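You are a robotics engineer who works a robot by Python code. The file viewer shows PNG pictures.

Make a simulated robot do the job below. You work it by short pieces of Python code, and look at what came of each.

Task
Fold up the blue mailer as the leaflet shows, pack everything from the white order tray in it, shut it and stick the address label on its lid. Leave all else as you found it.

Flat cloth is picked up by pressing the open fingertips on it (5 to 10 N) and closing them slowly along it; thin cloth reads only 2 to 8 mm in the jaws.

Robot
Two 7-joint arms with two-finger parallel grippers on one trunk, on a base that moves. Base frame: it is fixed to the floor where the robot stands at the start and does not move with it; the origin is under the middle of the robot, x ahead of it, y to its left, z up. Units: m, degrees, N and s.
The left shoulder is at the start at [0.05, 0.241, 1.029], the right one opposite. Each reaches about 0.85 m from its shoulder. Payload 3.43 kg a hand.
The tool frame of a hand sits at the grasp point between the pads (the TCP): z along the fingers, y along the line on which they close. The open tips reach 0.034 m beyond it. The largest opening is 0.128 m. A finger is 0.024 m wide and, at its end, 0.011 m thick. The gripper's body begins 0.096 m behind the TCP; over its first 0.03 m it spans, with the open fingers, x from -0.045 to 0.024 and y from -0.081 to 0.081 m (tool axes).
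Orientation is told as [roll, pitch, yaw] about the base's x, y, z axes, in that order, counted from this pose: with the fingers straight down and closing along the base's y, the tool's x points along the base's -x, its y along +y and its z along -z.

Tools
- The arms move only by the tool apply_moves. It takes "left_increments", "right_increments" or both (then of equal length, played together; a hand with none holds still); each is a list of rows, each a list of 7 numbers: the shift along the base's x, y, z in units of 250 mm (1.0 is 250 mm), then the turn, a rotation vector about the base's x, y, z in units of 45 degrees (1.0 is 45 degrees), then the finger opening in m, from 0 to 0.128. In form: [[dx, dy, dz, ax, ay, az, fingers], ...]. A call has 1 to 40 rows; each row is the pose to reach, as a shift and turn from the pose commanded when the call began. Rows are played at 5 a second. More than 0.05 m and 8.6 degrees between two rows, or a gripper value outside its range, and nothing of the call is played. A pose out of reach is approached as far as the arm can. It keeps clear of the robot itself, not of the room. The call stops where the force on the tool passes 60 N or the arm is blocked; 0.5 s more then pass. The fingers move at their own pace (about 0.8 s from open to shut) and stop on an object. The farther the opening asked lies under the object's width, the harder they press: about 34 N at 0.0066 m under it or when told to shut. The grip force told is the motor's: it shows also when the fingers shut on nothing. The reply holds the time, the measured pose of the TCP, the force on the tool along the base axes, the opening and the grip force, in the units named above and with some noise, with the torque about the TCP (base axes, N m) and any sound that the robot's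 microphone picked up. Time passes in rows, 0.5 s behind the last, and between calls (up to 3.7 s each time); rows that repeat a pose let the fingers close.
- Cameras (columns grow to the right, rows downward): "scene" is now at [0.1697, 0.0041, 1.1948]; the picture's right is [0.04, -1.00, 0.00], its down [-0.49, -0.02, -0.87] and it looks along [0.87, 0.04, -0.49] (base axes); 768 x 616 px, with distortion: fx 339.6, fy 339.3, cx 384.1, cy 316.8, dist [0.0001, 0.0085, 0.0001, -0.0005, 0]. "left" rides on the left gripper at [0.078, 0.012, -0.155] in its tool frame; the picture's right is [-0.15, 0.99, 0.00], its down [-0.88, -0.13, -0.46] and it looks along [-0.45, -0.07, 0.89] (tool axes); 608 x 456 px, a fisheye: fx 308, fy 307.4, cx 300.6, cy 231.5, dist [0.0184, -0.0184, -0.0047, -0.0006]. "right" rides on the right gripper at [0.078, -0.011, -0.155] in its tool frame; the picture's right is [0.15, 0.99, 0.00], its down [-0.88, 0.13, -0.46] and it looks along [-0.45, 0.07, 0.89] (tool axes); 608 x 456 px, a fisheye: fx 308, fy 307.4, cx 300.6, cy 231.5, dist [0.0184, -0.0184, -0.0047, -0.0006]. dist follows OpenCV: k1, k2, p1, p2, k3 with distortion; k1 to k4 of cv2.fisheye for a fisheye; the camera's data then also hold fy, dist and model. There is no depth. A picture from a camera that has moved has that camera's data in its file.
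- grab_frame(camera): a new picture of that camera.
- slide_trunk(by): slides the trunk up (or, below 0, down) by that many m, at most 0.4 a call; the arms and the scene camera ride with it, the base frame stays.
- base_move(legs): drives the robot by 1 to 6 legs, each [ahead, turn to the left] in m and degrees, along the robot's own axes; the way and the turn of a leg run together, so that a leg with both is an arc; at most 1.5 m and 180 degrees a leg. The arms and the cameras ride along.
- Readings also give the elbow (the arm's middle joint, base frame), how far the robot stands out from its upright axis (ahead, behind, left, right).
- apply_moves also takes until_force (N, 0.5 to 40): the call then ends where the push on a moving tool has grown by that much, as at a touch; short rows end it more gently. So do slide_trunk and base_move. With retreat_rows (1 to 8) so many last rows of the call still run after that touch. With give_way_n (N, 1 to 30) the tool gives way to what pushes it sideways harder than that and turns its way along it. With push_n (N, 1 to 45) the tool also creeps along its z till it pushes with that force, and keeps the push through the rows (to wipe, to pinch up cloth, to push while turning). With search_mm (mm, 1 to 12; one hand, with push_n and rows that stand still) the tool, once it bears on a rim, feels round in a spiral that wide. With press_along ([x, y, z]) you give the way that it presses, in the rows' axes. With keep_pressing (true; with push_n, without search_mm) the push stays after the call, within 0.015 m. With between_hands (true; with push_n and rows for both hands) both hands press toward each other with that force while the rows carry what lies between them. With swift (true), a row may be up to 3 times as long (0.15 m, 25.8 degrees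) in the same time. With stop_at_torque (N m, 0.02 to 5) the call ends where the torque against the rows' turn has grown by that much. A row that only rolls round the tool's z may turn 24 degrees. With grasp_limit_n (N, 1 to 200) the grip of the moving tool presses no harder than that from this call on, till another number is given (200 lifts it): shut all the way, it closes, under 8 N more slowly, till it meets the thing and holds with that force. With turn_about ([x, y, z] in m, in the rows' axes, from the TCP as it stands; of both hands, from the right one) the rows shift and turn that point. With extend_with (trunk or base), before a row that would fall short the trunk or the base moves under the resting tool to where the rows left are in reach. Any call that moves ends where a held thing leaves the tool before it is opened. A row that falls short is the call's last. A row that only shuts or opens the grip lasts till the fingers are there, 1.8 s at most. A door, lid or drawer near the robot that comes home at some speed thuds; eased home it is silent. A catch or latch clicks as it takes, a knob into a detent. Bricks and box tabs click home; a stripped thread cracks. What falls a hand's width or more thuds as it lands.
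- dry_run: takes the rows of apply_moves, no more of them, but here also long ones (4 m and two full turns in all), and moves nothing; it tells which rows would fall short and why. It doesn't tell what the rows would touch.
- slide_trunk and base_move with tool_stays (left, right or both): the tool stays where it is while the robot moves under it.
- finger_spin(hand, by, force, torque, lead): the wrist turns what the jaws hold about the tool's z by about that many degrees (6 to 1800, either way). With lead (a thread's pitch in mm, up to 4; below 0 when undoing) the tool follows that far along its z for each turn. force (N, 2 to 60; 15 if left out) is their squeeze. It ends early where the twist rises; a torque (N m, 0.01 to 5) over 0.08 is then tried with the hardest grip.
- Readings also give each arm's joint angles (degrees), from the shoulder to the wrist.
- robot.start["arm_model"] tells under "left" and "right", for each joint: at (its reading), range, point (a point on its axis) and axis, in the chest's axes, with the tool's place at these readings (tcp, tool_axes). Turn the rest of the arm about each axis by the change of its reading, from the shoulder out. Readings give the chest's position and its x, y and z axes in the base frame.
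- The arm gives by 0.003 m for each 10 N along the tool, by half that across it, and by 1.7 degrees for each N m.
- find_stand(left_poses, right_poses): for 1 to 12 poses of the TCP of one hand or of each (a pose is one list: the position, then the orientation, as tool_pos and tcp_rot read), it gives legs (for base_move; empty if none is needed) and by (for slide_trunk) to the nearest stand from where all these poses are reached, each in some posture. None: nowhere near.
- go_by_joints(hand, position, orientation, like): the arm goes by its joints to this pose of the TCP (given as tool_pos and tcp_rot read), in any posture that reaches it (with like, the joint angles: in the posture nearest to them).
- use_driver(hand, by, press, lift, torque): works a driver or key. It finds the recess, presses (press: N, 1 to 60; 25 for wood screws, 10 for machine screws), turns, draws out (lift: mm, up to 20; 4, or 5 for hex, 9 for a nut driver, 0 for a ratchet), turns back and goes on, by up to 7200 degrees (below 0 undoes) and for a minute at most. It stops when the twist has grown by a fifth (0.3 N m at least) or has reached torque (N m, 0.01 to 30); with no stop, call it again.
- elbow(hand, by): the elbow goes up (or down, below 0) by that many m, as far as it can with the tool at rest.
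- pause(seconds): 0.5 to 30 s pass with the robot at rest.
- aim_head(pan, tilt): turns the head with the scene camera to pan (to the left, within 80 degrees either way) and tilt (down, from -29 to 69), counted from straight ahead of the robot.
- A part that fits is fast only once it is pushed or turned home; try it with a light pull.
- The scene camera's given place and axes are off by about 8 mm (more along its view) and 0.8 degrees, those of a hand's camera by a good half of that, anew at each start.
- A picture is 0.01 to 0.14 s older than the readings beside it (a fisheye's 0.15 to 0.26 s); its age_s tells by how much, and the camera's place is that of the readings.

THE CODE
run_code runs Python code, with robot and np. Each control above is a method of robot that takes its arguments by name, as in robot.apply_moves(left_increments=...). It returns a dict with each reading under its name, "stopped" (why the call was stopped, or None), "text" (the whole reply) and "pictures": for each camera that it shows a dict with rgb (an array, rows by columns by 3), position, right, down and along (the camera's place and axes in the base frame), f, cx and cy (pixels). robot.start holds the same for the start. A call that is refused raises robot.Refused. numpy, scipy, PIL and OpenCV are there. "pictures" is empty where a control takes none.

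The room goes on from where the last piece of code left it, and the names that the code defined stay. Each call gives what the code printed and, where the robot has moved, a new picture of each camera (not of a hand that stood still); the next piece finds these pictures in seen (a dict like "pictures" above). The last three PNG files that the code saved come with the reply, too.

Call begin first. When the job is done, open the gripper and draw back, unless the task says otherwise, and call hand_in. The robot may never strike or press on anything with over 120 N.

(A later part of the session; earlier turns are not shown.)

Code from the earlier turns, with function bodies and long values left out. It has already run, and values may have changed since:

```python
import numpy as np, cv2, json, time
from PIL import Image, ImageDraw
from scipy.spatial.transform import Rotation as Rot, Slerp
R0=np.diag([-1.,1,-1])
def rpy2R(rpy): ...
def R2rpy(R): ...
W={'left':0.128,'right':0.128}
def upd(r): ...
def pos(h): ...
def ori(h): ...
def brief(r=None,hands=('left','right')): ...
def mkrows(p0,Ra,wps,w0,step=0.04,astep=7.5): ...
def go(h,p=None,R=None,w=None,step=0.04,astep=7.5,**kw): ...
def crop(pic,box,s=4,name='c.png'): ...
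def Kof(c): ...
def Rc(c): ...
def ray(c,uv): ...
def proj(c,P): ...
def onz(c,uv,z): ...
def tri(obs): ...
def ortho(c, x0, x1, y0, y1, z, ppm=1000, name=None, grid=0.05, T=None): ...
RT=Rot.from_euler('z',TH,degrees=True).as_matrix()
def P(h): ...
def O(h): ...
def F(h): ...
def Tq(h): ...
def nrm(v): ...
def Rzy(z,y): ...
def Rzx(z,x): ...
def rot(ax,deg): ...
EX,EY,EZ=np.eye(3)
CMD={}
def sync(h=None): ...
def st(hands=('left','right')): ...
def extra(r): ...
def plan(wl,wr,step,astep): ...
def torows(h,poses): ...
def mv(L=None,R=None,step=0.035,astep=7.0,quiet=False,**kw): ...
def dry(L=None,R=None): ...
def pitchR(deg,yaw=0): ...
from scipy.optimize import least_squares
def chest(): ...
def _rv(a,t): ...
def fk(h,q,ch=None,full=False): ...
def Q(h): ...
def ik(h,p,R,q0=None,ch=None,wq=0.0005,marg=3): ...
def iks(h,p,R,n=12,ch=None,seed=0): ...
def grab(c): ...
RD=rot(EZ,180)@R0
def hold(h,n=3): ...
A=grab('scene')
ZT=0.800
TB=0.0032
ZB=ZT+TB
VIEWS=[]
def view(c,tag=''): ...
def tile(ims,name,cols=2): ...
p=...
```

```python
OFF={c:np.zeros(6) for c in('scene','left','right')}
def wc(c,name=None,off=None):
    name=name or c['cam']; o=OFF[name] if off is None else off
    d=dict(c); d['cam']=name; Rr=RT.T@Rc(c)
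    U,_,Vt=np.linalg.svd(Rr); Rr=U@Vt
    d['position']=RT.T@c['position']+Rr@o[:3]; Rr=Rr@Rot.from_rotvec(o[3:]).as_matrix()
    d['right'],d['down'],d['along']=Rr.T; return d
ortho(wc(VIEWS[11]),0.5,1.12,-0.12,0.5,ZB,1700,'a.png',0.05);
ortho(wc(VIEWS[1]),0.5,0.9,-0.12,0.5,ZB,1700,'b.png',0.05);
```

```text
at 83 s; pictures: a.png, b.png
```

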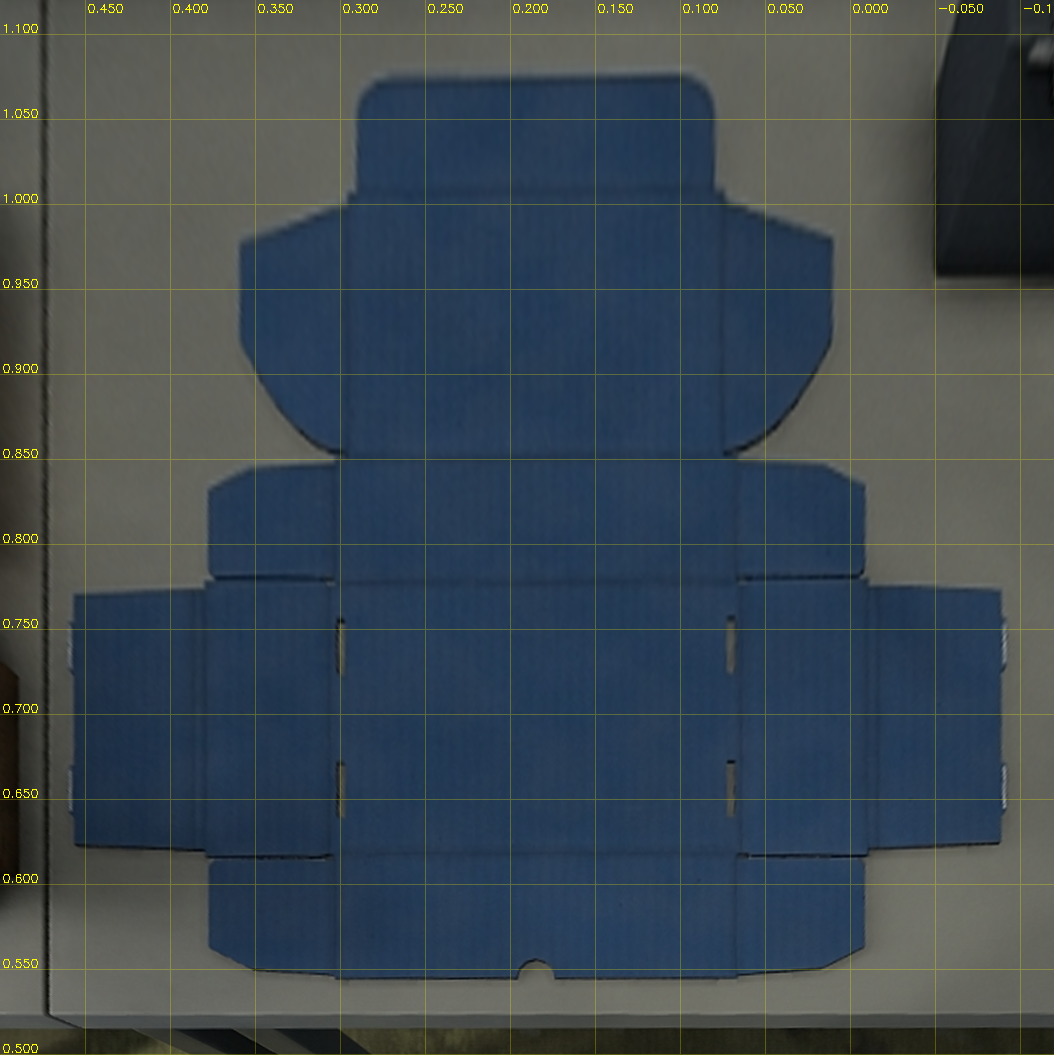

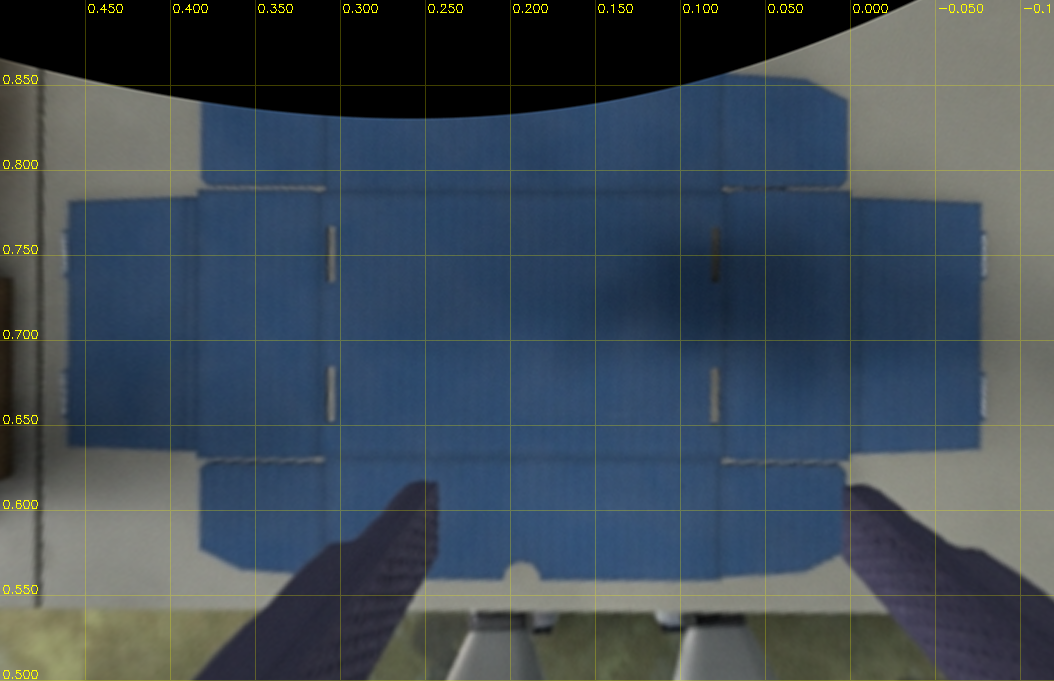

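```python
FE=np.array([(0.7395,0.2995),(0.656,0.2995),(0.741,0.070),(0.656,0.070),(0.552,0.185),(0.771,0.457),(0.622,0.456),(0.774,-0.089),(0.623,-0.089),(0.853,0.303),(0.853,0.067),(0.977,0.359),(0.98,0.010),(0.556,0.367),(0.556,0.002),(0.838,0.37),(0.84,0.0),(0.617,0.38),(0.617,-0.01),(0.779,0.38),(0.779,-0.01)])
def blue(rgb):
    a=rgb.astype(np.float32); return (a[...,2]-a[...,0])/(a[...,2]+a[...,0]+10)
def patch(c,cen,half,z=ZB,ppm=2000):
    n=int(half*ppm); g=np.arange(-n,n+1)/ppm
    X,Y=np.meshgrid(cen[0]+g,cen[1]+g,indexing='ij')
    uv=proj(c,np.c_[X.ravel(),Y.ravel(),np.full(X.size,z)]).astype(np.float32)
    h,w=c['rgb'].shape[:2]
    ok=(uv[:,0]>=0)&(uv[:,0]<w)&(uv[:,1]>=0)&(uv[:,1]<h)
    return cv2.remap(blue(c['rgb']),uv[:,0].reshape(X.shape),uv[:,1].reshape(X.shape),cv2.INTER_LINEAR),ok.mean()
def match(ref,refpts,c,guess,srch):
    out={}
    for j in range(len(refpts)):
        t,ok=patch(ref,refpts[j],0.021)
        s,ok2=patch(c,guess[j],0.021+srch)
        if ok<1 or ok2<0.9: continue
        m=cv2.matchTemplate(cv2.GaussianBlur(s,(0,0),2),cv2.GaussianBlur(t,(0,0),2),cv2.TM_CCOEFF_NORMED)
        i,k=np.unravel_index(m.argmax(),m.shape)
        if m[i,k]<0.88 or min(i,k)==0 or i==m.shape[0]-1 or k==m.shape[1]-1: continue
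        n=(m.shape[0]-1)/2
        out[j]=proj(c,[guess[j][0]+(i-n)/2000,guess[j][1]+(k-n)/2000,ZB])
    return out
REF=wc(VIEWS[12],off=np.zeros(6))
# feature positions in the reference view
m=match(wc(VIEWS[11],off=np.zeros(6)),FE,REF,FE,0.012)
FR=FE.copy()
for j,uv in m.items(): FR[j]=onz(REF,uv,ZB)[:2]
PT=FR+[0.008,0.006]
names=['scene','left','right']
for it,srch in enumerate((0.016,0.006)):
    OBS=[match(REF,FR,wc(v),PT if (it or v['cam']!='scene') else FR,srch) for v in VIEWS]
    def res(x):
        pts=np.c_[x[18:].reshape(-1,2),np.full(len(FE),ZB)]; rr=[]
        for v,o in zip(VIEWS,OBS):
            if not o: continue
            k=names.index(v['cam']); c=wc(v,off=x[6*k:6*k+6]); js=list(o)
            rr.append((proj(c,pts[js])-np.array([o[j] for j in js])).ravel())
        pri=x[:18]/np.array([.008]*3+[.014]*3+([.005]*3+[.008]*3)*2)*0.7
        return np.r_[np.concatenate(rr),pri,(x[18:]-PT.ravel())*1]
    s=least_squares(res,np.r_[np.concatenate([OFF[n] for n in names]),PT.ravel()],loss='soft_l1',x_scale=0.01)
    for k,n in enumerate(names): OFF[n]=s.x[6*k:6*k+6]
    PT=s.x[18:].reshape(-1,2)
    print([len(o) for o in OBS],'rms',np.sqrt(np.mean(s.fun[:-18-PT.size]**2)))
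for n in names: print(n,OFF[n][:3]*1000,np.degrees(OFF[n][3:]))
ortho(wc(VIEWS[11]),0.5,1.12,-0.12,0.5,ZB,1700,'a.png',0.05);
tile([ortho(wc(VIEWS[k]),0.52,0.92,-0.1,0.5,ZB,1400,None,0.05) for k in (0,4,6,12)],'b.png')
```

```text
[13, 15, 7, 9, 14, 21, 11, 14, 8, 10, 14, 21, 21, 19] rms 0.9504268097613591
[13, 16, 9, 10, 14, 21, 13, 14, 12, 10, 13, 21, 21, 19] rms 0.40270988358631177
scene [-10.2121  -8.1546  12.8715] [-0.2706 -0.2058  0.1321]
left [0.2347 0.6234 3.5661] [ 0.0163 -0.3336 -0.2958]
right [-3.4766  2.2335 -1.565 ] [ 0.173  -0.038  -0.2232]
at 83 s; pictures: a.png, b.png
```

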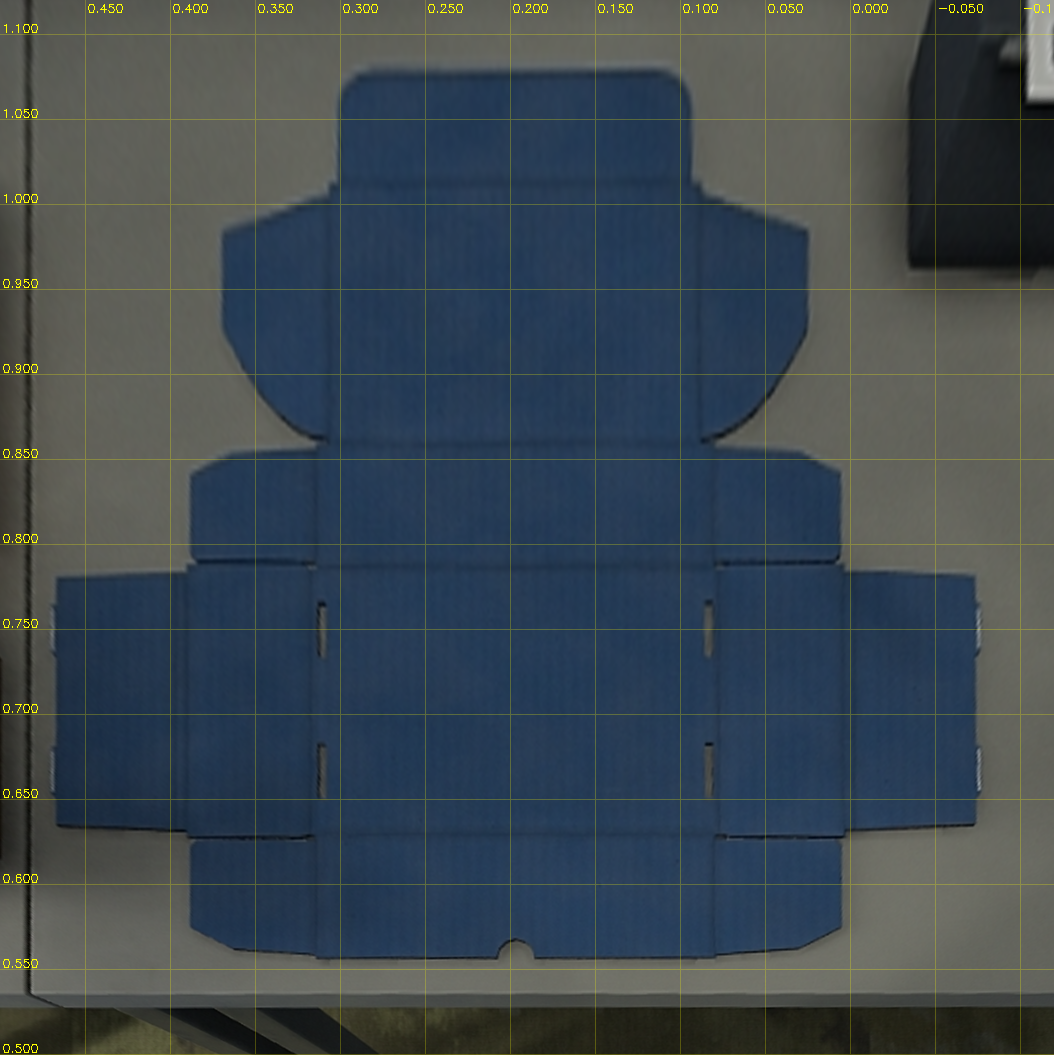

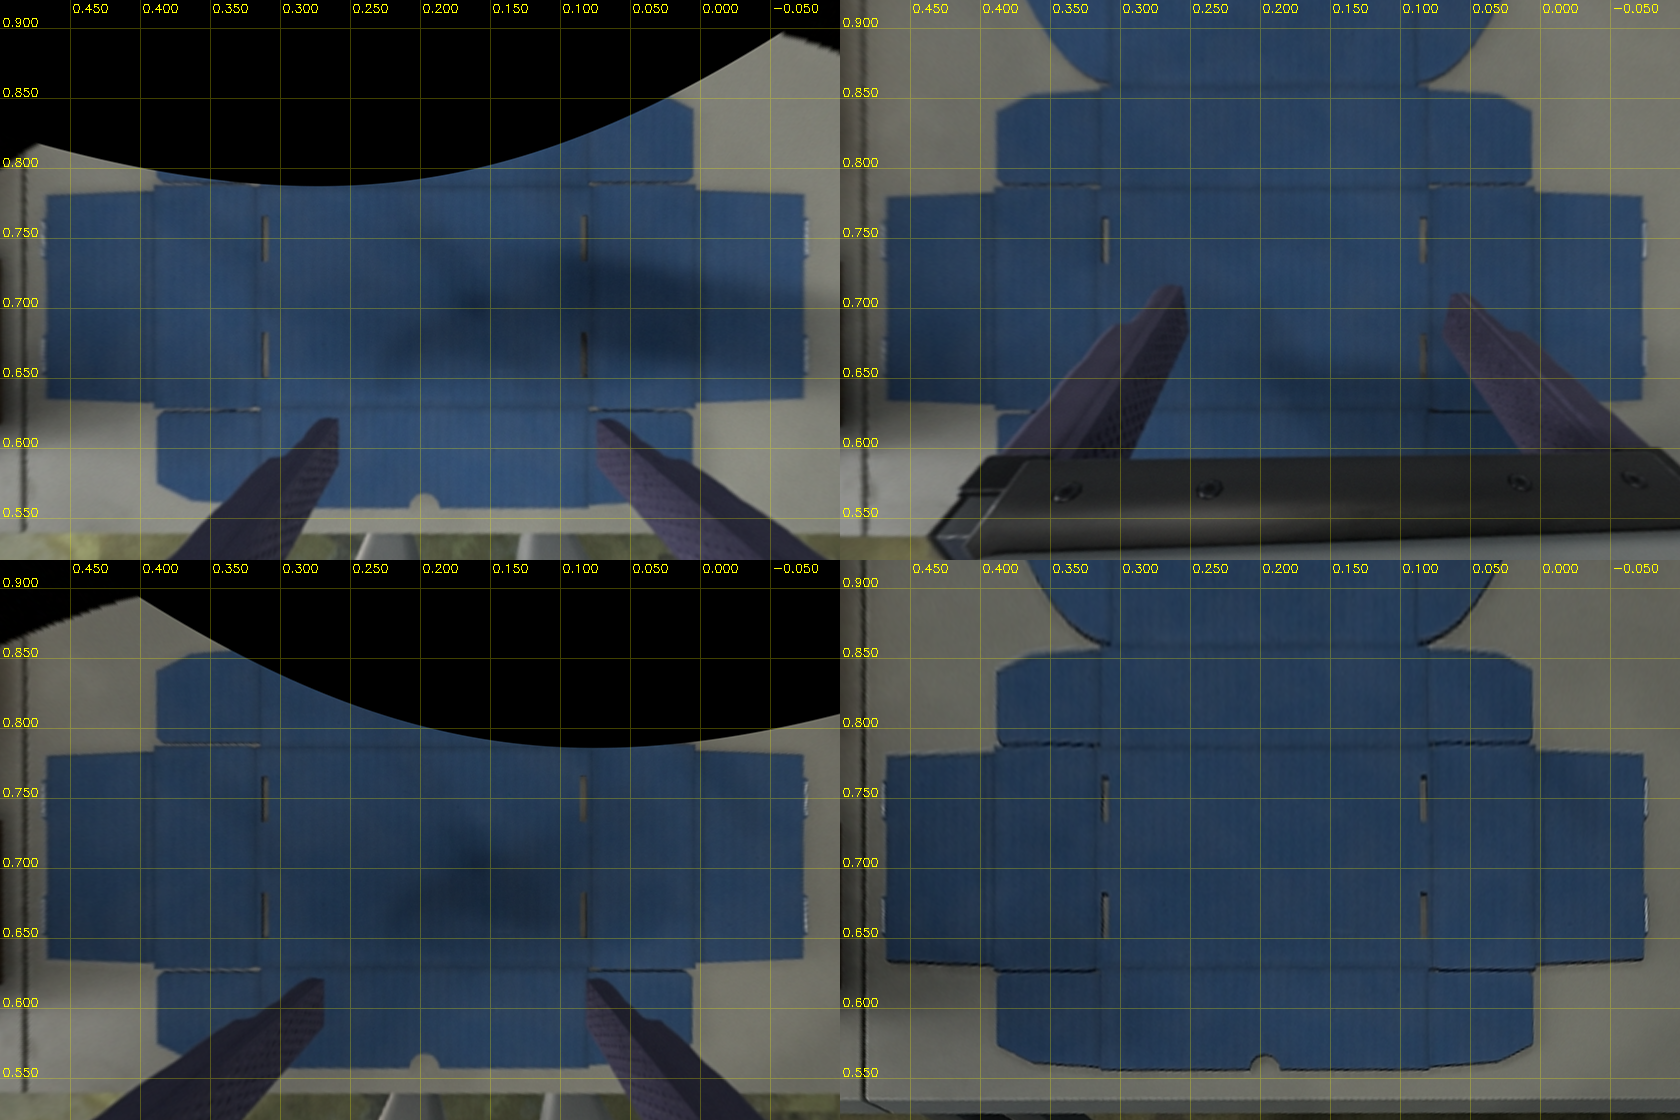

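```python
def touch(h,d,dist,f=3,step=0.002,quiet=True):
    return mv(**{h[0].upper():[(CMD[h][0]+nrm(d)*dist,)]},step=step,until_force=f,quiet=quiet)
sync()
mv(R=[((0.64,-0.15,0.87),RD,0.0)])
PROBE=[]
for ax,a in [(EX,0),(EX,10),(EX,22),(EX,38),(EY,-10),(EY,-22),(EY,-38),(EY,-52)]:
    R=rot(ax,a)@RD
    mv(R=[((0.64,-0.15,0.855),R),((0.64,-0.15,0.843),R)],quiet=True)
    r=touch('right',-EZ,0.025)
    p=P('right'); mv(R=[(p-EZ*0.001,),(None,),(None,)],quiet=True)
    n=-O('right').T@EZ
    print(ax,a,np.round(n,3),round((P('right')[2]-ZT)*1000,1),np.round(F('right'),1),bool(r['stopped'])); PROBE.append((n,P('right')[2]-ZT))
    mv(R=[((0.64,-0.15,0.855),)],quiet=True)
mv(R=[((0.62,-0.15,0.92),RD)]);
```

```text
t 84.6 stopped: None
  r P [ 0.6386 -0.15    0.8709] err [-1.4  0.   0.9] [0.4 0.2 0.2] F [0.2 0.  0. ] w 0.0002 gf 24.9 q [109  62 -97 112 -78  96  51]
[1. 0. 0.] 0 [0.002 0.009 1.   ] 33.8 [-1.  -0.6  2.3] True
[1. 0. 0.] 10 [0.002 0.172 0.985] 35.7 [-0.7  1.5  2. ] True
[1. 0. 0.] 22 [-0.     0.373  0.928] 34.6 [-0.5  1.8  1.7] True
[1. 0. 0.] 38 [-0.003  0.621  0.784] 34.1 [2.3 0.2 2.9] True
[0. 1. 0.] -10 [-0.168  0.     0.986] 35.9 [-2.  -0.2  2.2] True
[0. 1. 0.] -22 [-0.375 -0.006  0.927] 35.7 [-1.4  0.   2.3] True
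[0. 1. 0.] -38 [-0.605  0.003  0.797] 33.8 [ 0.2 -0.6  2.4] True
[0. 1. 0.] -52 [-0.599  0.003  0.801] 34.4 [-0.4 -0.9  2.7] True
t 122.0 stopped: None
  r P [ 0.6198 -0.1521  0.9211] err [-0.2 -2.1  1.1] [0.5 0.3 0.2] F [-0.9  1.1  0.4] w 0.0002 gf 24.5 q [104  63 -81 113 -75 107  54]
at 122 s; pictures: scene, right
```

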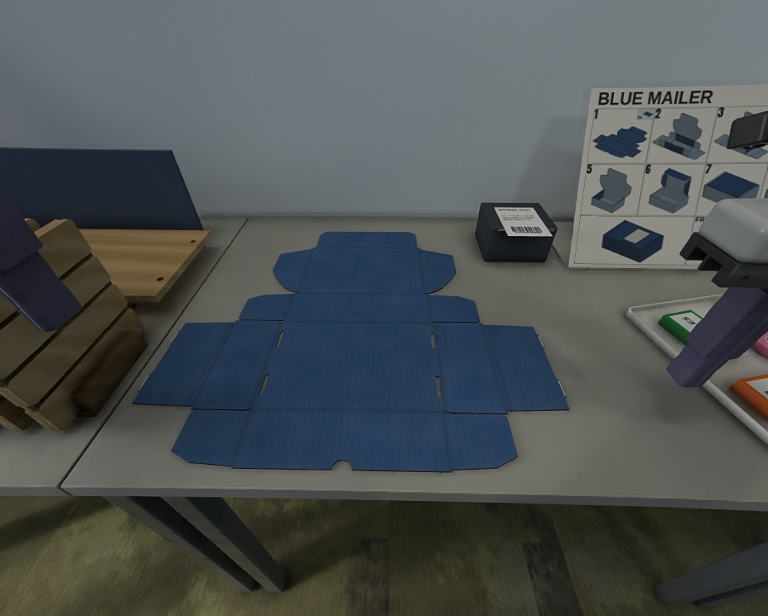

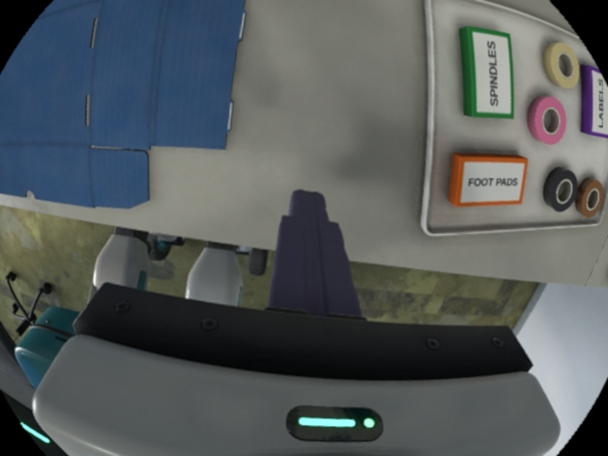

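```python
def tipc(w):  # the 16 end corners of the two fingers, tool frame
    return np.array([(x,s*y,0.034) for x in(-.012,.012) for s in(-1,1) for y in(w/2,w/2+0.011)])
def low(R,w=0): return (tipc(w)@R.T)[:,2].min()
def at(tip,R,w=0):
    # TCP for which the middle of the tip is over tip[:2] and its lowest corner at height tip[2]
    p=np.array(tip,float)-R@[0,0,0.034]; p[2]=tip[2]-low(R,w); return p
def tip(h): return P(h)+O(h)@[0,0,0.034]
def side(h,a,yaw=0,fw=0):
    # wrist leans outward by a, jaws close along u, camera on the inner/upper side; fw: fingers lean forward
    s=1 if h=='right' else -1
    return rot(EZ,yaw)@rot(EY,-fw)@Rzx([0,s*np.sin(np.radians(a)),-np.cos(np.radians(a))],[0,s,0.001 if a<80 else 1])
def ok(L=None,R=None,step=0.035,astep=7,say=True):
    out=plan(L,R,step,astep); n=len(next(iter(out.values())))
    idx=np.unique(np.round(np.linspace(0,n-1,min(n,40))).astype(int))
    r=robot.dry_run(**{h+'_increments':torows(h,[out[h][i] for i in idx]) for h in out})
    bad='fall short' in r['text'] and 'no row' not in r['text'].lower()
    if bad and say: print('DRY:',r['text'])
    return not bad,r['text']
class Abort(Exception): pass
def smv(L=None,R=None,**kw):
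    g,t=ok(L,R)
    if not g: raise Abort('dry run failed')
    r=mv(L,R,**kw)
    if r['stopped'] and 'until_force' not in kw: 
        st(); raise Abort(r['stopped'])
    return r
sync()
RL=side('left',30); RR=side('right',35)
print(ok(L=[((0.62,0.30,1.0),RD,0.06),(at((0.738,0.245,0.85),RL),RL)]))
smv(L=[((0.62,0.30,1.0),RD,0.06),(at((0.738,0.245,0.85),RL),RL)])
smv(R=[(at((0.535,0.13,0.85),RR),RR,0.0)]);
```

```text
(True, 'every row is in reach')
t 126.3 stopped: None
  l P [0.7394 0.2604 0.8852] err [ 1.4 -1.6 -0.2] [-0.2 -0.  -0. ] F [-0.9  0.5 -0.3] w 0.0601 gf 0.0 q [ 104   41 -100   85  -56   71  -51]
t 129.5 stopped: None
  r P [0.5359 0.1128 0.8854] err [0.9 2.3 0.7] [ 0.4 -0.2 -0.5] F [-0.1  0.3 -0.1] w 0.0002 gf 24.7 q [ 88  47 -76 134 -82  65  -1]
at 129 s; pictures: scene, right, left
```

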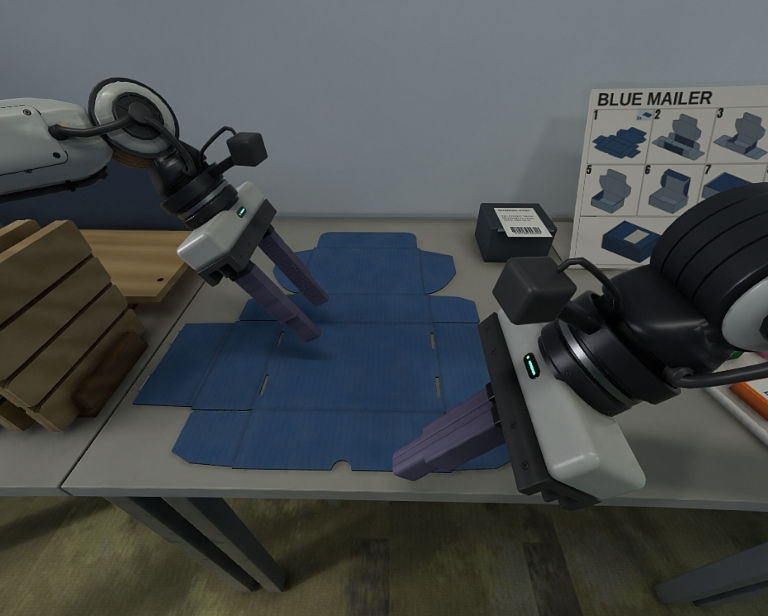

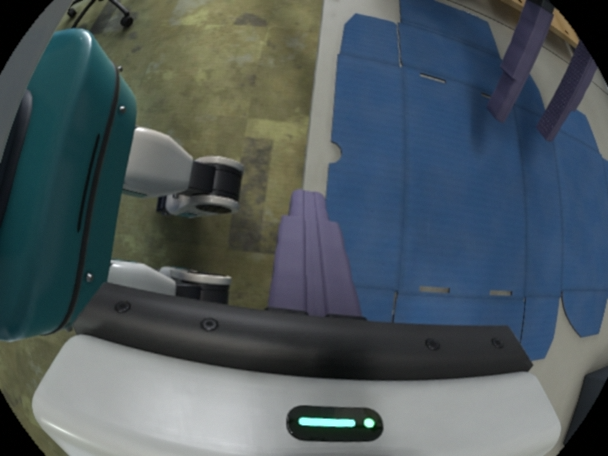

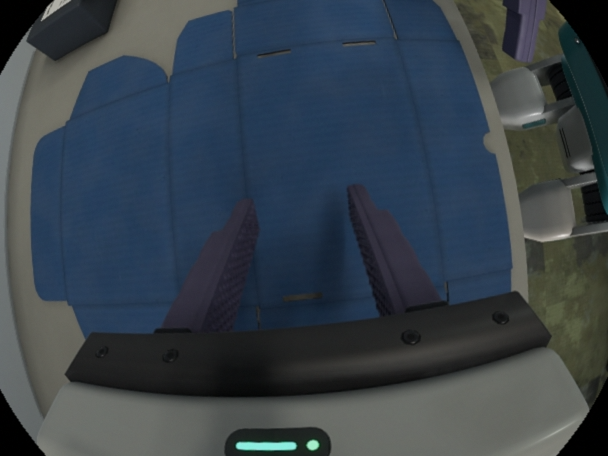

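```python
def press(h,xy,R,w,z=ZB,depth=0.006,pre=0.006):
    k=h[0].upper()
    smv(**{k:[(at((xy[0],xy[1],z+pre),R,w),R,w)]},quiet=True)
    r=touch(h,-EZ,pre+0.006)
    zc=P(h)[2]+low(O(h),w)
    if depth: mv(**{k:[(CMD[h][0]-EZ*depth,),(None,)]},step=0.003,quiet=True)
    print(h,'touch at z',round(zc,4),bool(r['stopped']),'F',np.round(F(h),1))
    return zc
press('left',(0.738,0.235),RL,0.06)
press('right',(0.540,0.15),RR,0.0,z=ZT,depth=0)
mv(R=[(CMD['right'][0]+EZ*0.0006,)])
r=touch('right',EX,0.012,f=4,step=0.001,quiet=False)
print(tip('right'))
```

```text
left touch at z 0.8032 True F [-2.3  2.5 10.2]
right touch at z 0.8003 True F [-0.1  0.4  0.1]
t 135.6 stopped: None
  r P [0.5415 0.1316 0.8351] err [ 0.3 -1.5 -0.5] [-0.  -0.1  0. ] F [ 0.2 -0.8  0.2] w 0.0002 gf 24.3 q [ 82  44 -81 133 -92  61   0]
  >> stopped in row 11 (right hand): the force on the tool changed by as much as was asked; the commanded pose now lies on the row's line, as far along as the tool got
t 138.4 stopped: stopped in row 11 (right hand): the force on the tool changed by as much as was asked; the commanded pose now lies on the row's line, as far along as the tool got
  r P [0.5504 0.132  0.8333] err [0. 0. 0.] [0. 0. 0.] F [ 0.5  0.2 -0.3] w 0.0002 gf 24.5 q [ 82  43 -81 131 -91  61  -2]
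[0.5504 0.1516 0.8055]
at 138 s; pictures: scene, right, left
```

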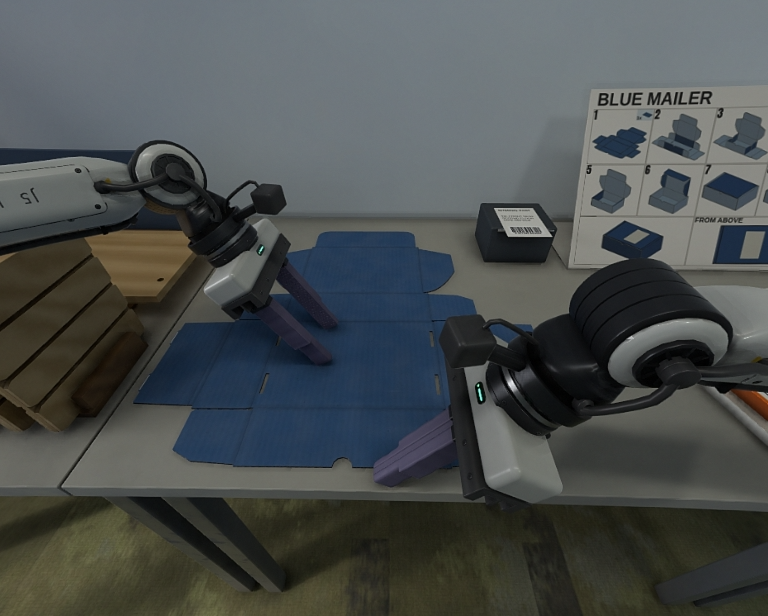

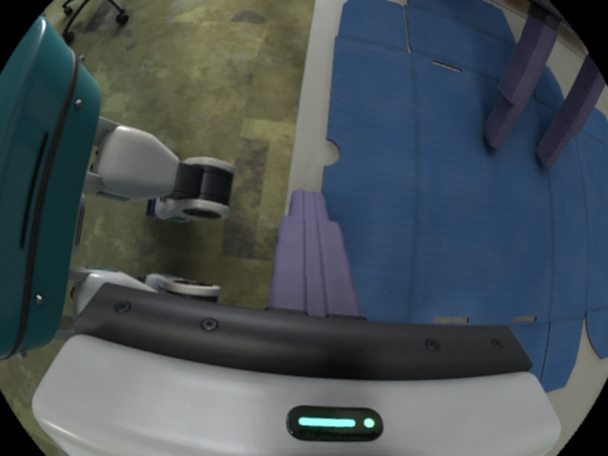

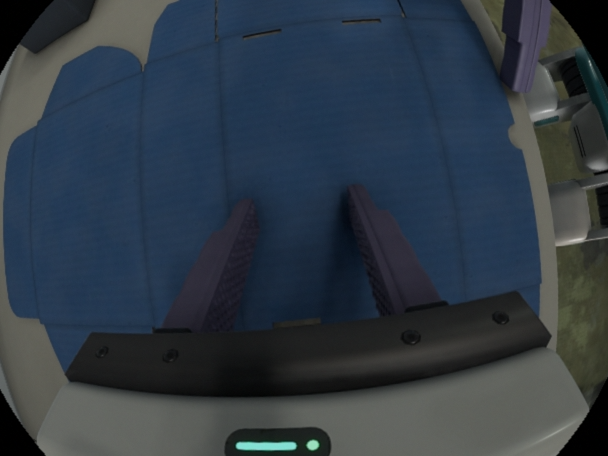

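```python
HW=0.0788; HL=0.120; HH=0.0725; LID=0.1525
def mir(pl): return [(x,-y) for x,y in pl]
PAN={}
PAN['base']=(None,None,None,[(-HW,-HL),(HW,-HL),(HW,HL),(-HW,HL)])
PAN['front']=('base',(-HW,0),(0,1),[(-HW,-.117),(-HW,.117),(-HW-.072,.117),(-HW-.072,.011),(-HW-.061,0),(-HW-.072,-.011),(-HW-.072,-.117)])
PAN['back']=('base',(HW,0),(0,-1),[(HW,-.117),(HW,.117),(HW+HH,.117),(HW+HH,-.117)])
x1=HW+HH; x2=x1+LID
PAN['lid']=('back',(x1,0),(0,-1),[(x1,-.109),(x1,.109),(x2,.109),(x2,-.109)])
PAN['tuck']=('lid',(x2,0),(0,-1),[(x2,-.103),(x2,.103),(x2+.052,.103),(x2+.063,.097),(x2+.067,.085),(x2+.067,-.085),(x2+.063,-.097),(x2+.052,-.103)])
for nm,s in(('L',1),('R',-1)):
    f=(lambda p:p) if s>0 else mir
    PAN['fe'+nm]=('front',(0,s*.117),(s,0),f([(-HW-.002,.117),(-HW-.003,.191),(-HW-.054,.191),(-HW-.067,.166),(-HW-.071,.117)]))
    PAN['be'+nm]=('back',(0,s*.117),(s,0),f([(HW+.002,.117),(HW+.003,.191),(HW+.055,.191),(HW+.067,.166),(HW+.071,.117)]))
    PAN['side'+nm]=('base',(0,s*HL),(s,0),f([(-HW,HL),(HW,HL),(HW,.193),(-HW,.193)]))
    PAN['br'+nm]=('side'+nm,(0,s*.193),(s,0),f([(-.076,.193),(.076,.193),(.076,.199),(-.076,.199)]))
    PAN['in'+nm]=('br'+nm,(0,s*.199),(s,0),f([(-.076,.199),(.076,.199),(.0735,.270),(-.0735,.270)]))
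    PAN['wing'+nm]=('lid',(0,s*.109),(s,0),f([(x1+.002,.109),(x1+.008,.127),(x1+.026,.146),(x1+.066,.172),(x1+.125,.172),(x1+.146,.109)]))
BX={'u':0.7078,'v':0.1968,'yaw':0.0}; BX.update({k:0.0 for k in PAN if k!='base'})
def ptf(k,b=None):
    b=b or BX
    if k=='base': return rot(EZ,b['yaw']),np.array([b['u'],b['v'],ZT+TB/2])
    par,pt,ax,_=PAN[k]; R,t=ptf(par,b); Rh=_rv(np.array([ax[0],ax[1],0.]),np.radians(b[k])); p=np.array([pt[0],pt[1],0])
    return R@Rh,t+R@(p-Rh@p)
def bp(k,x,y,z=0,b=None):
    R,t=ptf(k,b); return R@np.array([x,y,z])+t
def outline(k,b=None,n=8,z=0):
    R,t=ptf(k,b); pl=np.array(PAN[k][3]); pl=np.r_[pl,pl[:1]]
    pts=np.concatenate([np.linspace(pl[i],pl[i+1],n) for i in range(len(pl)-1)])
    return np.c_[pts,np.full(len(pts),z)]@R.T+t
def overlay(c,box=None,s=2,name='a.png',keys=None,b=None,gain=1.35,pts=()):
    box=box or (0,0,c['rgb'].shape[1],c['rgb'].shape[0])
    im=Image.fromarray(np.clip(c['rgb']*float(gain),0,255).astype(np.uint8)).crop(box); im=im.resize((int(im.width*s),int(im.height*s)),Image.BICUBIC)
    d=ImageDraw.Draw(im,'RGBA')
    for k in (PAN if keys is None else keys):
        uv=(proj(c,outline(k,b))+0.5-box[:2])*s
        for a,bb in zip(uv[:-1],uv[1:]):
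            if a[0]>-3000 and bb[0]>-3000: d.line([tuple(a),tuple(bb)],fill=(255,230,0,150),width=1)
    for p in pts:
        x,y=(proj(c,p)+0.5-box[:2])*s; d.ellipse([x-2,y-2,x+2,y+2],fill=(255,0,0,255))
    if name: im.save(name)
    return im
def cam(c): return wc(grab(c),c)
st()
overlay(cam('scene'),(110,210,600,500),2.6,'a.png'); overlay(cam('right'),(200,0,608,400),2.6,'b.png',pts=tipc(0)@O('right').T+P('right'));
```

```text
t 138.4 stopped: stopped in row 11 (right hand): the force on the tool changed by as much as was asked; the commanded pose now lies on the row's line, as far along as the tool got
  l P [0.7387 0.2521 0.838 ] err [0.1 0.9 5.4] [-0.1 -0.1 -0.1] F [0.1 1.4 0.5] w 0.06 gf 0.1 q [ 100   40 -101   86  -59   65  -52]
  r P [0.5504 0.132  0.8333] err [0. 0. 0.] [0. 0. 0.] F [ 0.5  0.2 -0.3] w 0.0002 gf 24.5 q [ 82  43 -81 131 -91  61  -2]
at 138 s; pictures: a.png, b.png
```

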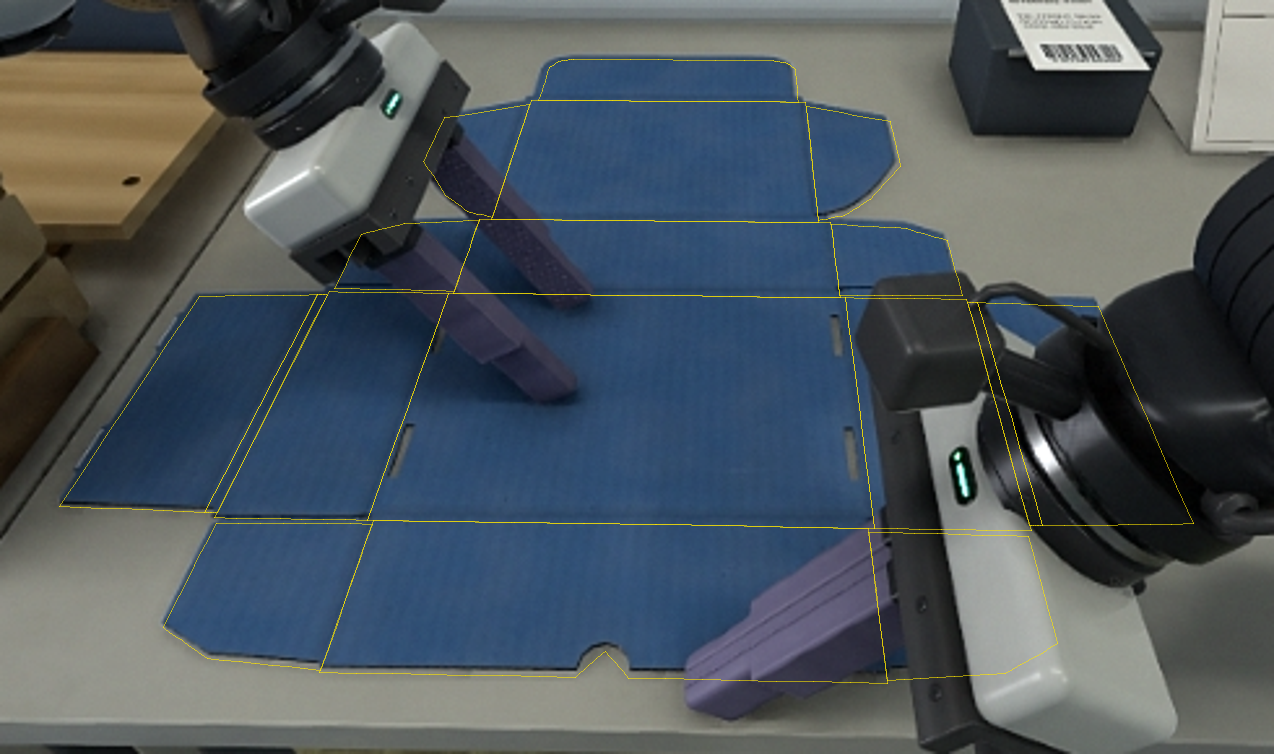

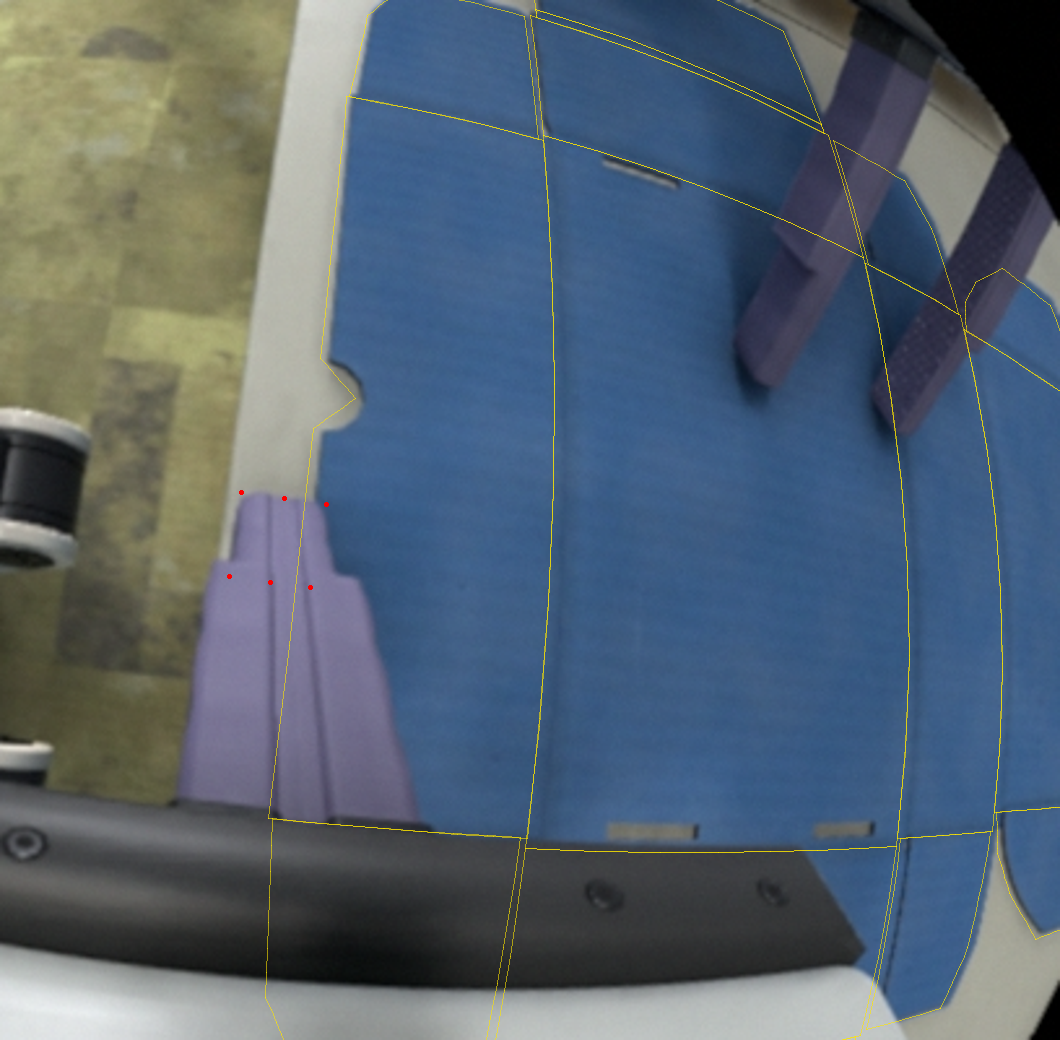

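```python
def holdn(h,n=15,d=-EZ,rows=3):
    r=mv(**{h[0].upper():[(None,)]*rows},push_n=n,keep_pressing=True,press_along=[float(x) for x in RT@nrm(d)]); return r
sync()
holdn('left',16)
p0=CMD['right'][0].copy(); L=0.072
wp=[(None,),(None,)]+[(p0+[L*(1-np.cos(t)),0,L*np.sin(t)],) for t in np.radians(np.arange(1,17,1.5))]
r=mv(R=wp,push_n=5,press_along=[float(x) for x in RT@EX]); st()
overlay(cam('scene'),(110,210,600,500),2.6,'a.png');
```

```text
t 139.2 stopped: None
  l P [0.7387 0.2523 0.8377] err [0. 0. 0.] [0. 0. 0.] F [-2.6  2.1 15.8] w 0.06 gf 0.0 q [  99   40 -101   86  -59   65  -53]
t 142.2 stopped: None
  r P [0.5574 0.1336 0.8543] err [0. 0. 0.] [0. 0. 0.] F [ 0.2  0.9 -0.9] w 0.0002 gf 25.3 q [ 84  43 -79 129 -87  63  -3]
t 142.2 stopped: None
  l P [0.741  0.2532 0.839 ] err [2.4 0.9 1.3] [-0.   0.2  0.1] F [-1.2  2.7 16.2] w 0.06 gf 0.1 q [  99   40 -101   86  -59   65  -52]
  r P [0.5574 0.1336 0.8543] err [0. 0. 0.] [0. 0. 0.] F [ 0.2  0.9 -0.9] w 0.0002 gf 25.3 q [ 84  43 -79 129 -87  63  -3]
at 142 s; pictures: scene, right, a.png
```

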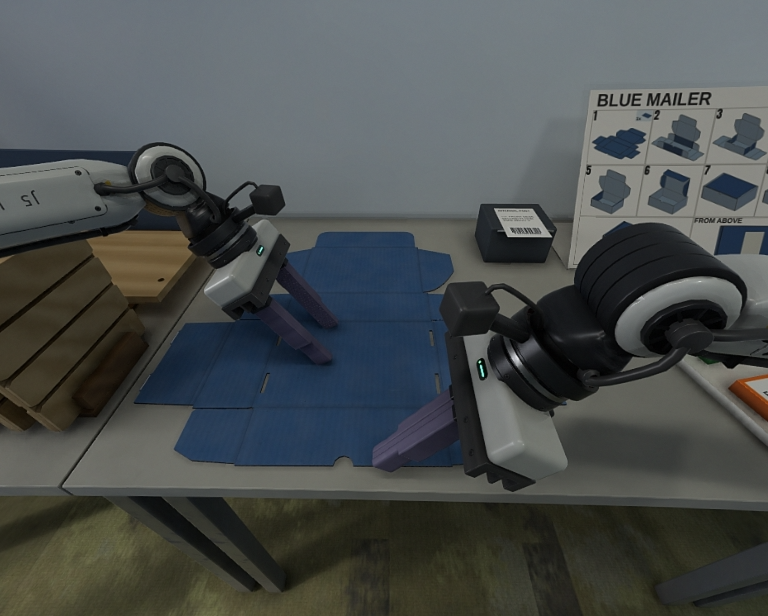

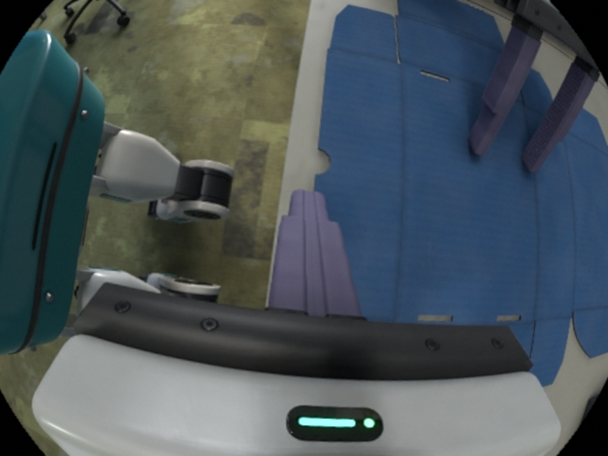

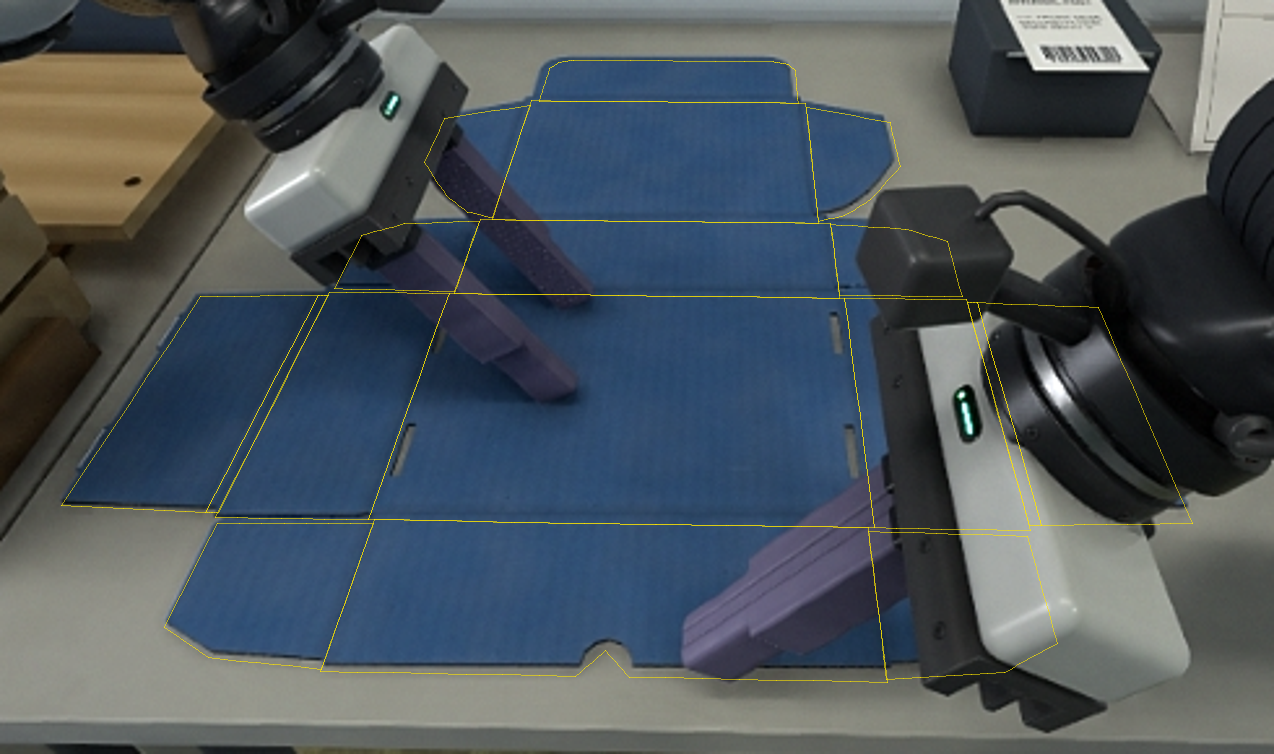

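```python
def log(h,tag=''):
    print(tag,h[0],'tip',tip(h),'low %.4f'%(P(h)[2]+low(O(h),W[h])),'err',np.round((P(h)-CMD[h][0])*1000,1),'F',np.round(F(h),1),'| other F',np.round(F('left' if h=='right' else 'right'),1))
def nudge(h,d,n=2,**kw):
    return mv(**{h[0].upper():[(CMD[h][0]+np.array(d),)]+[(None,)]*n},quiet=True,**kw)
mv(R=[(at((0.546,0.15,0.81),RR),RR),(at((0.546,0.15,0.802),RR),RR),(None,),(None,)],quiet=True); log('right')
for i in range(4):
    nudge('right',(0,0,-0.001)); log('right')
    if F('right')[2]>1.2: break
for i in range(10):
    nudge('right',(0.001,0,0)); log('right')
    if F('right')[0]<-6: break
```

```text
r tip [0.5454 0.1481 0.8087] low 0.8017 err [-0.7 -2.  -0.3] F [-0.2 -0.4 -1.7] | other F [-0.7  2.5 15.8]
 r tip [0.5458 0.1494 0.8081] low 0.8011 err [-0.3 -0.7  0.1] F [-0.3  0.3  0.9] | other F [-1.2  3.2 16.6]
 r tip [0.5458 0.1498 0.8071] low 0.8002 err [-0.2 -0.3  0.2] F [-0.2  0.1 -1.2] | other F [-0.4  3.  16.2]
 r tip [0.5458 0.1498 0.807 ] low 0.8001 err [-0.1 -0.3  1.1] F [-0.1 -0.4  0.8] | other F [-1.8  2.7 16.1]
 r tip [0.5457 0.1498 0.8071] low 0.8001 err [-0.2 -0.4  2.1] F [-0.6 -0.1  4.1] | other F [-1.4  4.2 15.6]
 r tip [0.5458 0.1498 0.8071] low 0.8001 err [-1.1 -0.4  2.1] F [-2.7 -1.   4. ] | other F [ 0.5  2.8 14.8]
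 r tip [0.546  0.1498 0.8071] low 0.8001 err [-1.8 -0.4  2.1] F [-3.9 -0.8  5. ] | other F [ 0.6  3.4 16. ]
 r tip [0.5473 0.1496 0.8074] low 0.8004 err [-1.5 -0.6  2.4] F [-4.2 -1.2  3.3] | other F [ 0.2  3.  16. ]
 r tip [0.5487 0.1496 0.8064] low 0.7994 err [-1.2 -0.6  1.4] F [-4.5 -1.2  5.6] | other F [-0.   1.6 15.6]
 r tip [0.5497 0.1486 0.8063] low 0.7993 err [-1.2 -1.6  1.3] F [-3.5 -1.2  4.9] | other F [ 0.   3.3 15.7]
 r tip [0.55   0.1486 0.8063] low 0.7993 err [-1.9 -1.6  1.3] F [-3.8 -1.3  3.7] | other F [ 0.   2.9 15.1]
 r tip [0.5519 0.1486 0.8056] low 0.7986 err [-1.1 -1.5  0.6] F [-3.9 -1.3  4.8] | other F [ 0.1  3.4 15.3]
 r tip [0.5522 0.1487 0.8055] low 0.7986 err [-1.7 -1.4  0.6] F [-3.7 -2.4  5.7] | other F [ 1.   2.7 14.8]
 r tip [0.5518 0.1487 0.8069] low 0.7999 err [-3.  -1.4  2. ] F [-6.2 -2.5  4.7] | other F [ 0.3  2.1 14.5]
at 153 s; pictures: scene, right
```

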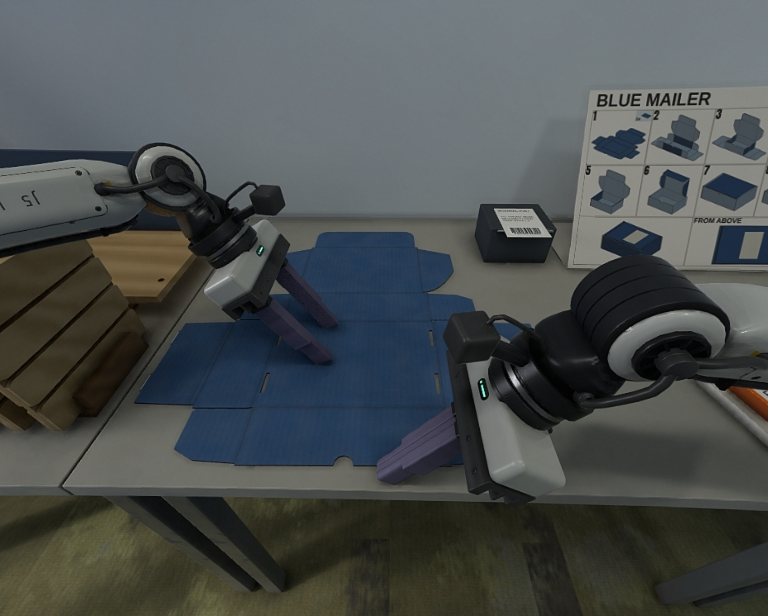

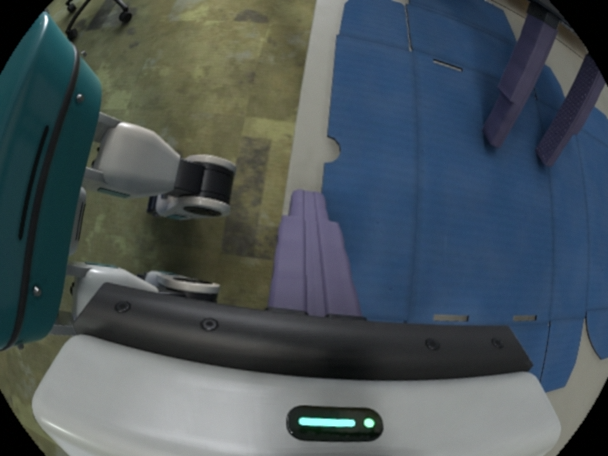

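```python
ims=[]
for i in range(9):
    fx=-F('right')[0]
    du=np.clip((7-fx)*0.00025,-0.0005,0.001)
    nudge('right',(du,0,0.0015)); log('right')
    if i in(2,4,6,8): ims.append(overlay(cam('scene'),(300,400,460,500),4,None,keys=[]))
    if -F('right')[0]<1.0: break
if ims: tile(ims,'a.png')
```

```text
r tip [0.5521 0.1487 0.8069] low 0.7999 err [-2.9 -1.3  0.5] F [-5.9 -1.4  2.9] | other F [-0.   2.5 15.1]
 r tip [0.5522 0.1488 0.8069] low 0.8000 err [-3.2 -1.2 -0.9] F [-5.3 -1.7  1.4] | other F [-0.2  2.6 15.4]
 r tip [0.5531 0.148  0.8082] low 0.8013 err [-2.6 -2.  -1.1] F [-5.8 -1.6 -0.2] | other F [ 0.2  2.  15.8]
 r tip [0.5528 0.1477 0.8102] low 0.8033 err [-3.3 -2.3 -0.6] F [-5.  -1.7 -1.3] | other F [ 0.2  1.6 16.4]
 r tip [0.5543 0.148  0.8128] low 0.8058 err [-2.2 -2.   0.4] F [-6.5 -2.4 -1.5] | other F [ 1.2  2.5 15.7]
 r tip [0.5538 0.149  0.8126] low 0.8057 err [-2.8 -1.  -1.2] F [-5.4 -1.7 -1.6] | other F [ 0.3  3.  15.4]
 r tip [0.5541 0.1481 0.8139] low 0.8070 err [-2.9 -1.9 -1.4] F [-4.9 -2.4 -1.5] | other F [ 0.4  2.2 15.6]
 r tip [0.555  0.1483 0.8166] low 0.8097 err [-2.5 -1.5 -0.1] F [-6.6 -2.9 -1.4] | other F [ 1.7  2.8 15.6]
 r tip [0.5548 0.1475 0.8168] low 0.8099 err [-2.8 -2.4 -1.4] F [-6.6 -2.4 -1.6] | other F [ 0.4  2.2 15.6]
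at 159 s; pictures: scene, right, a.png
```

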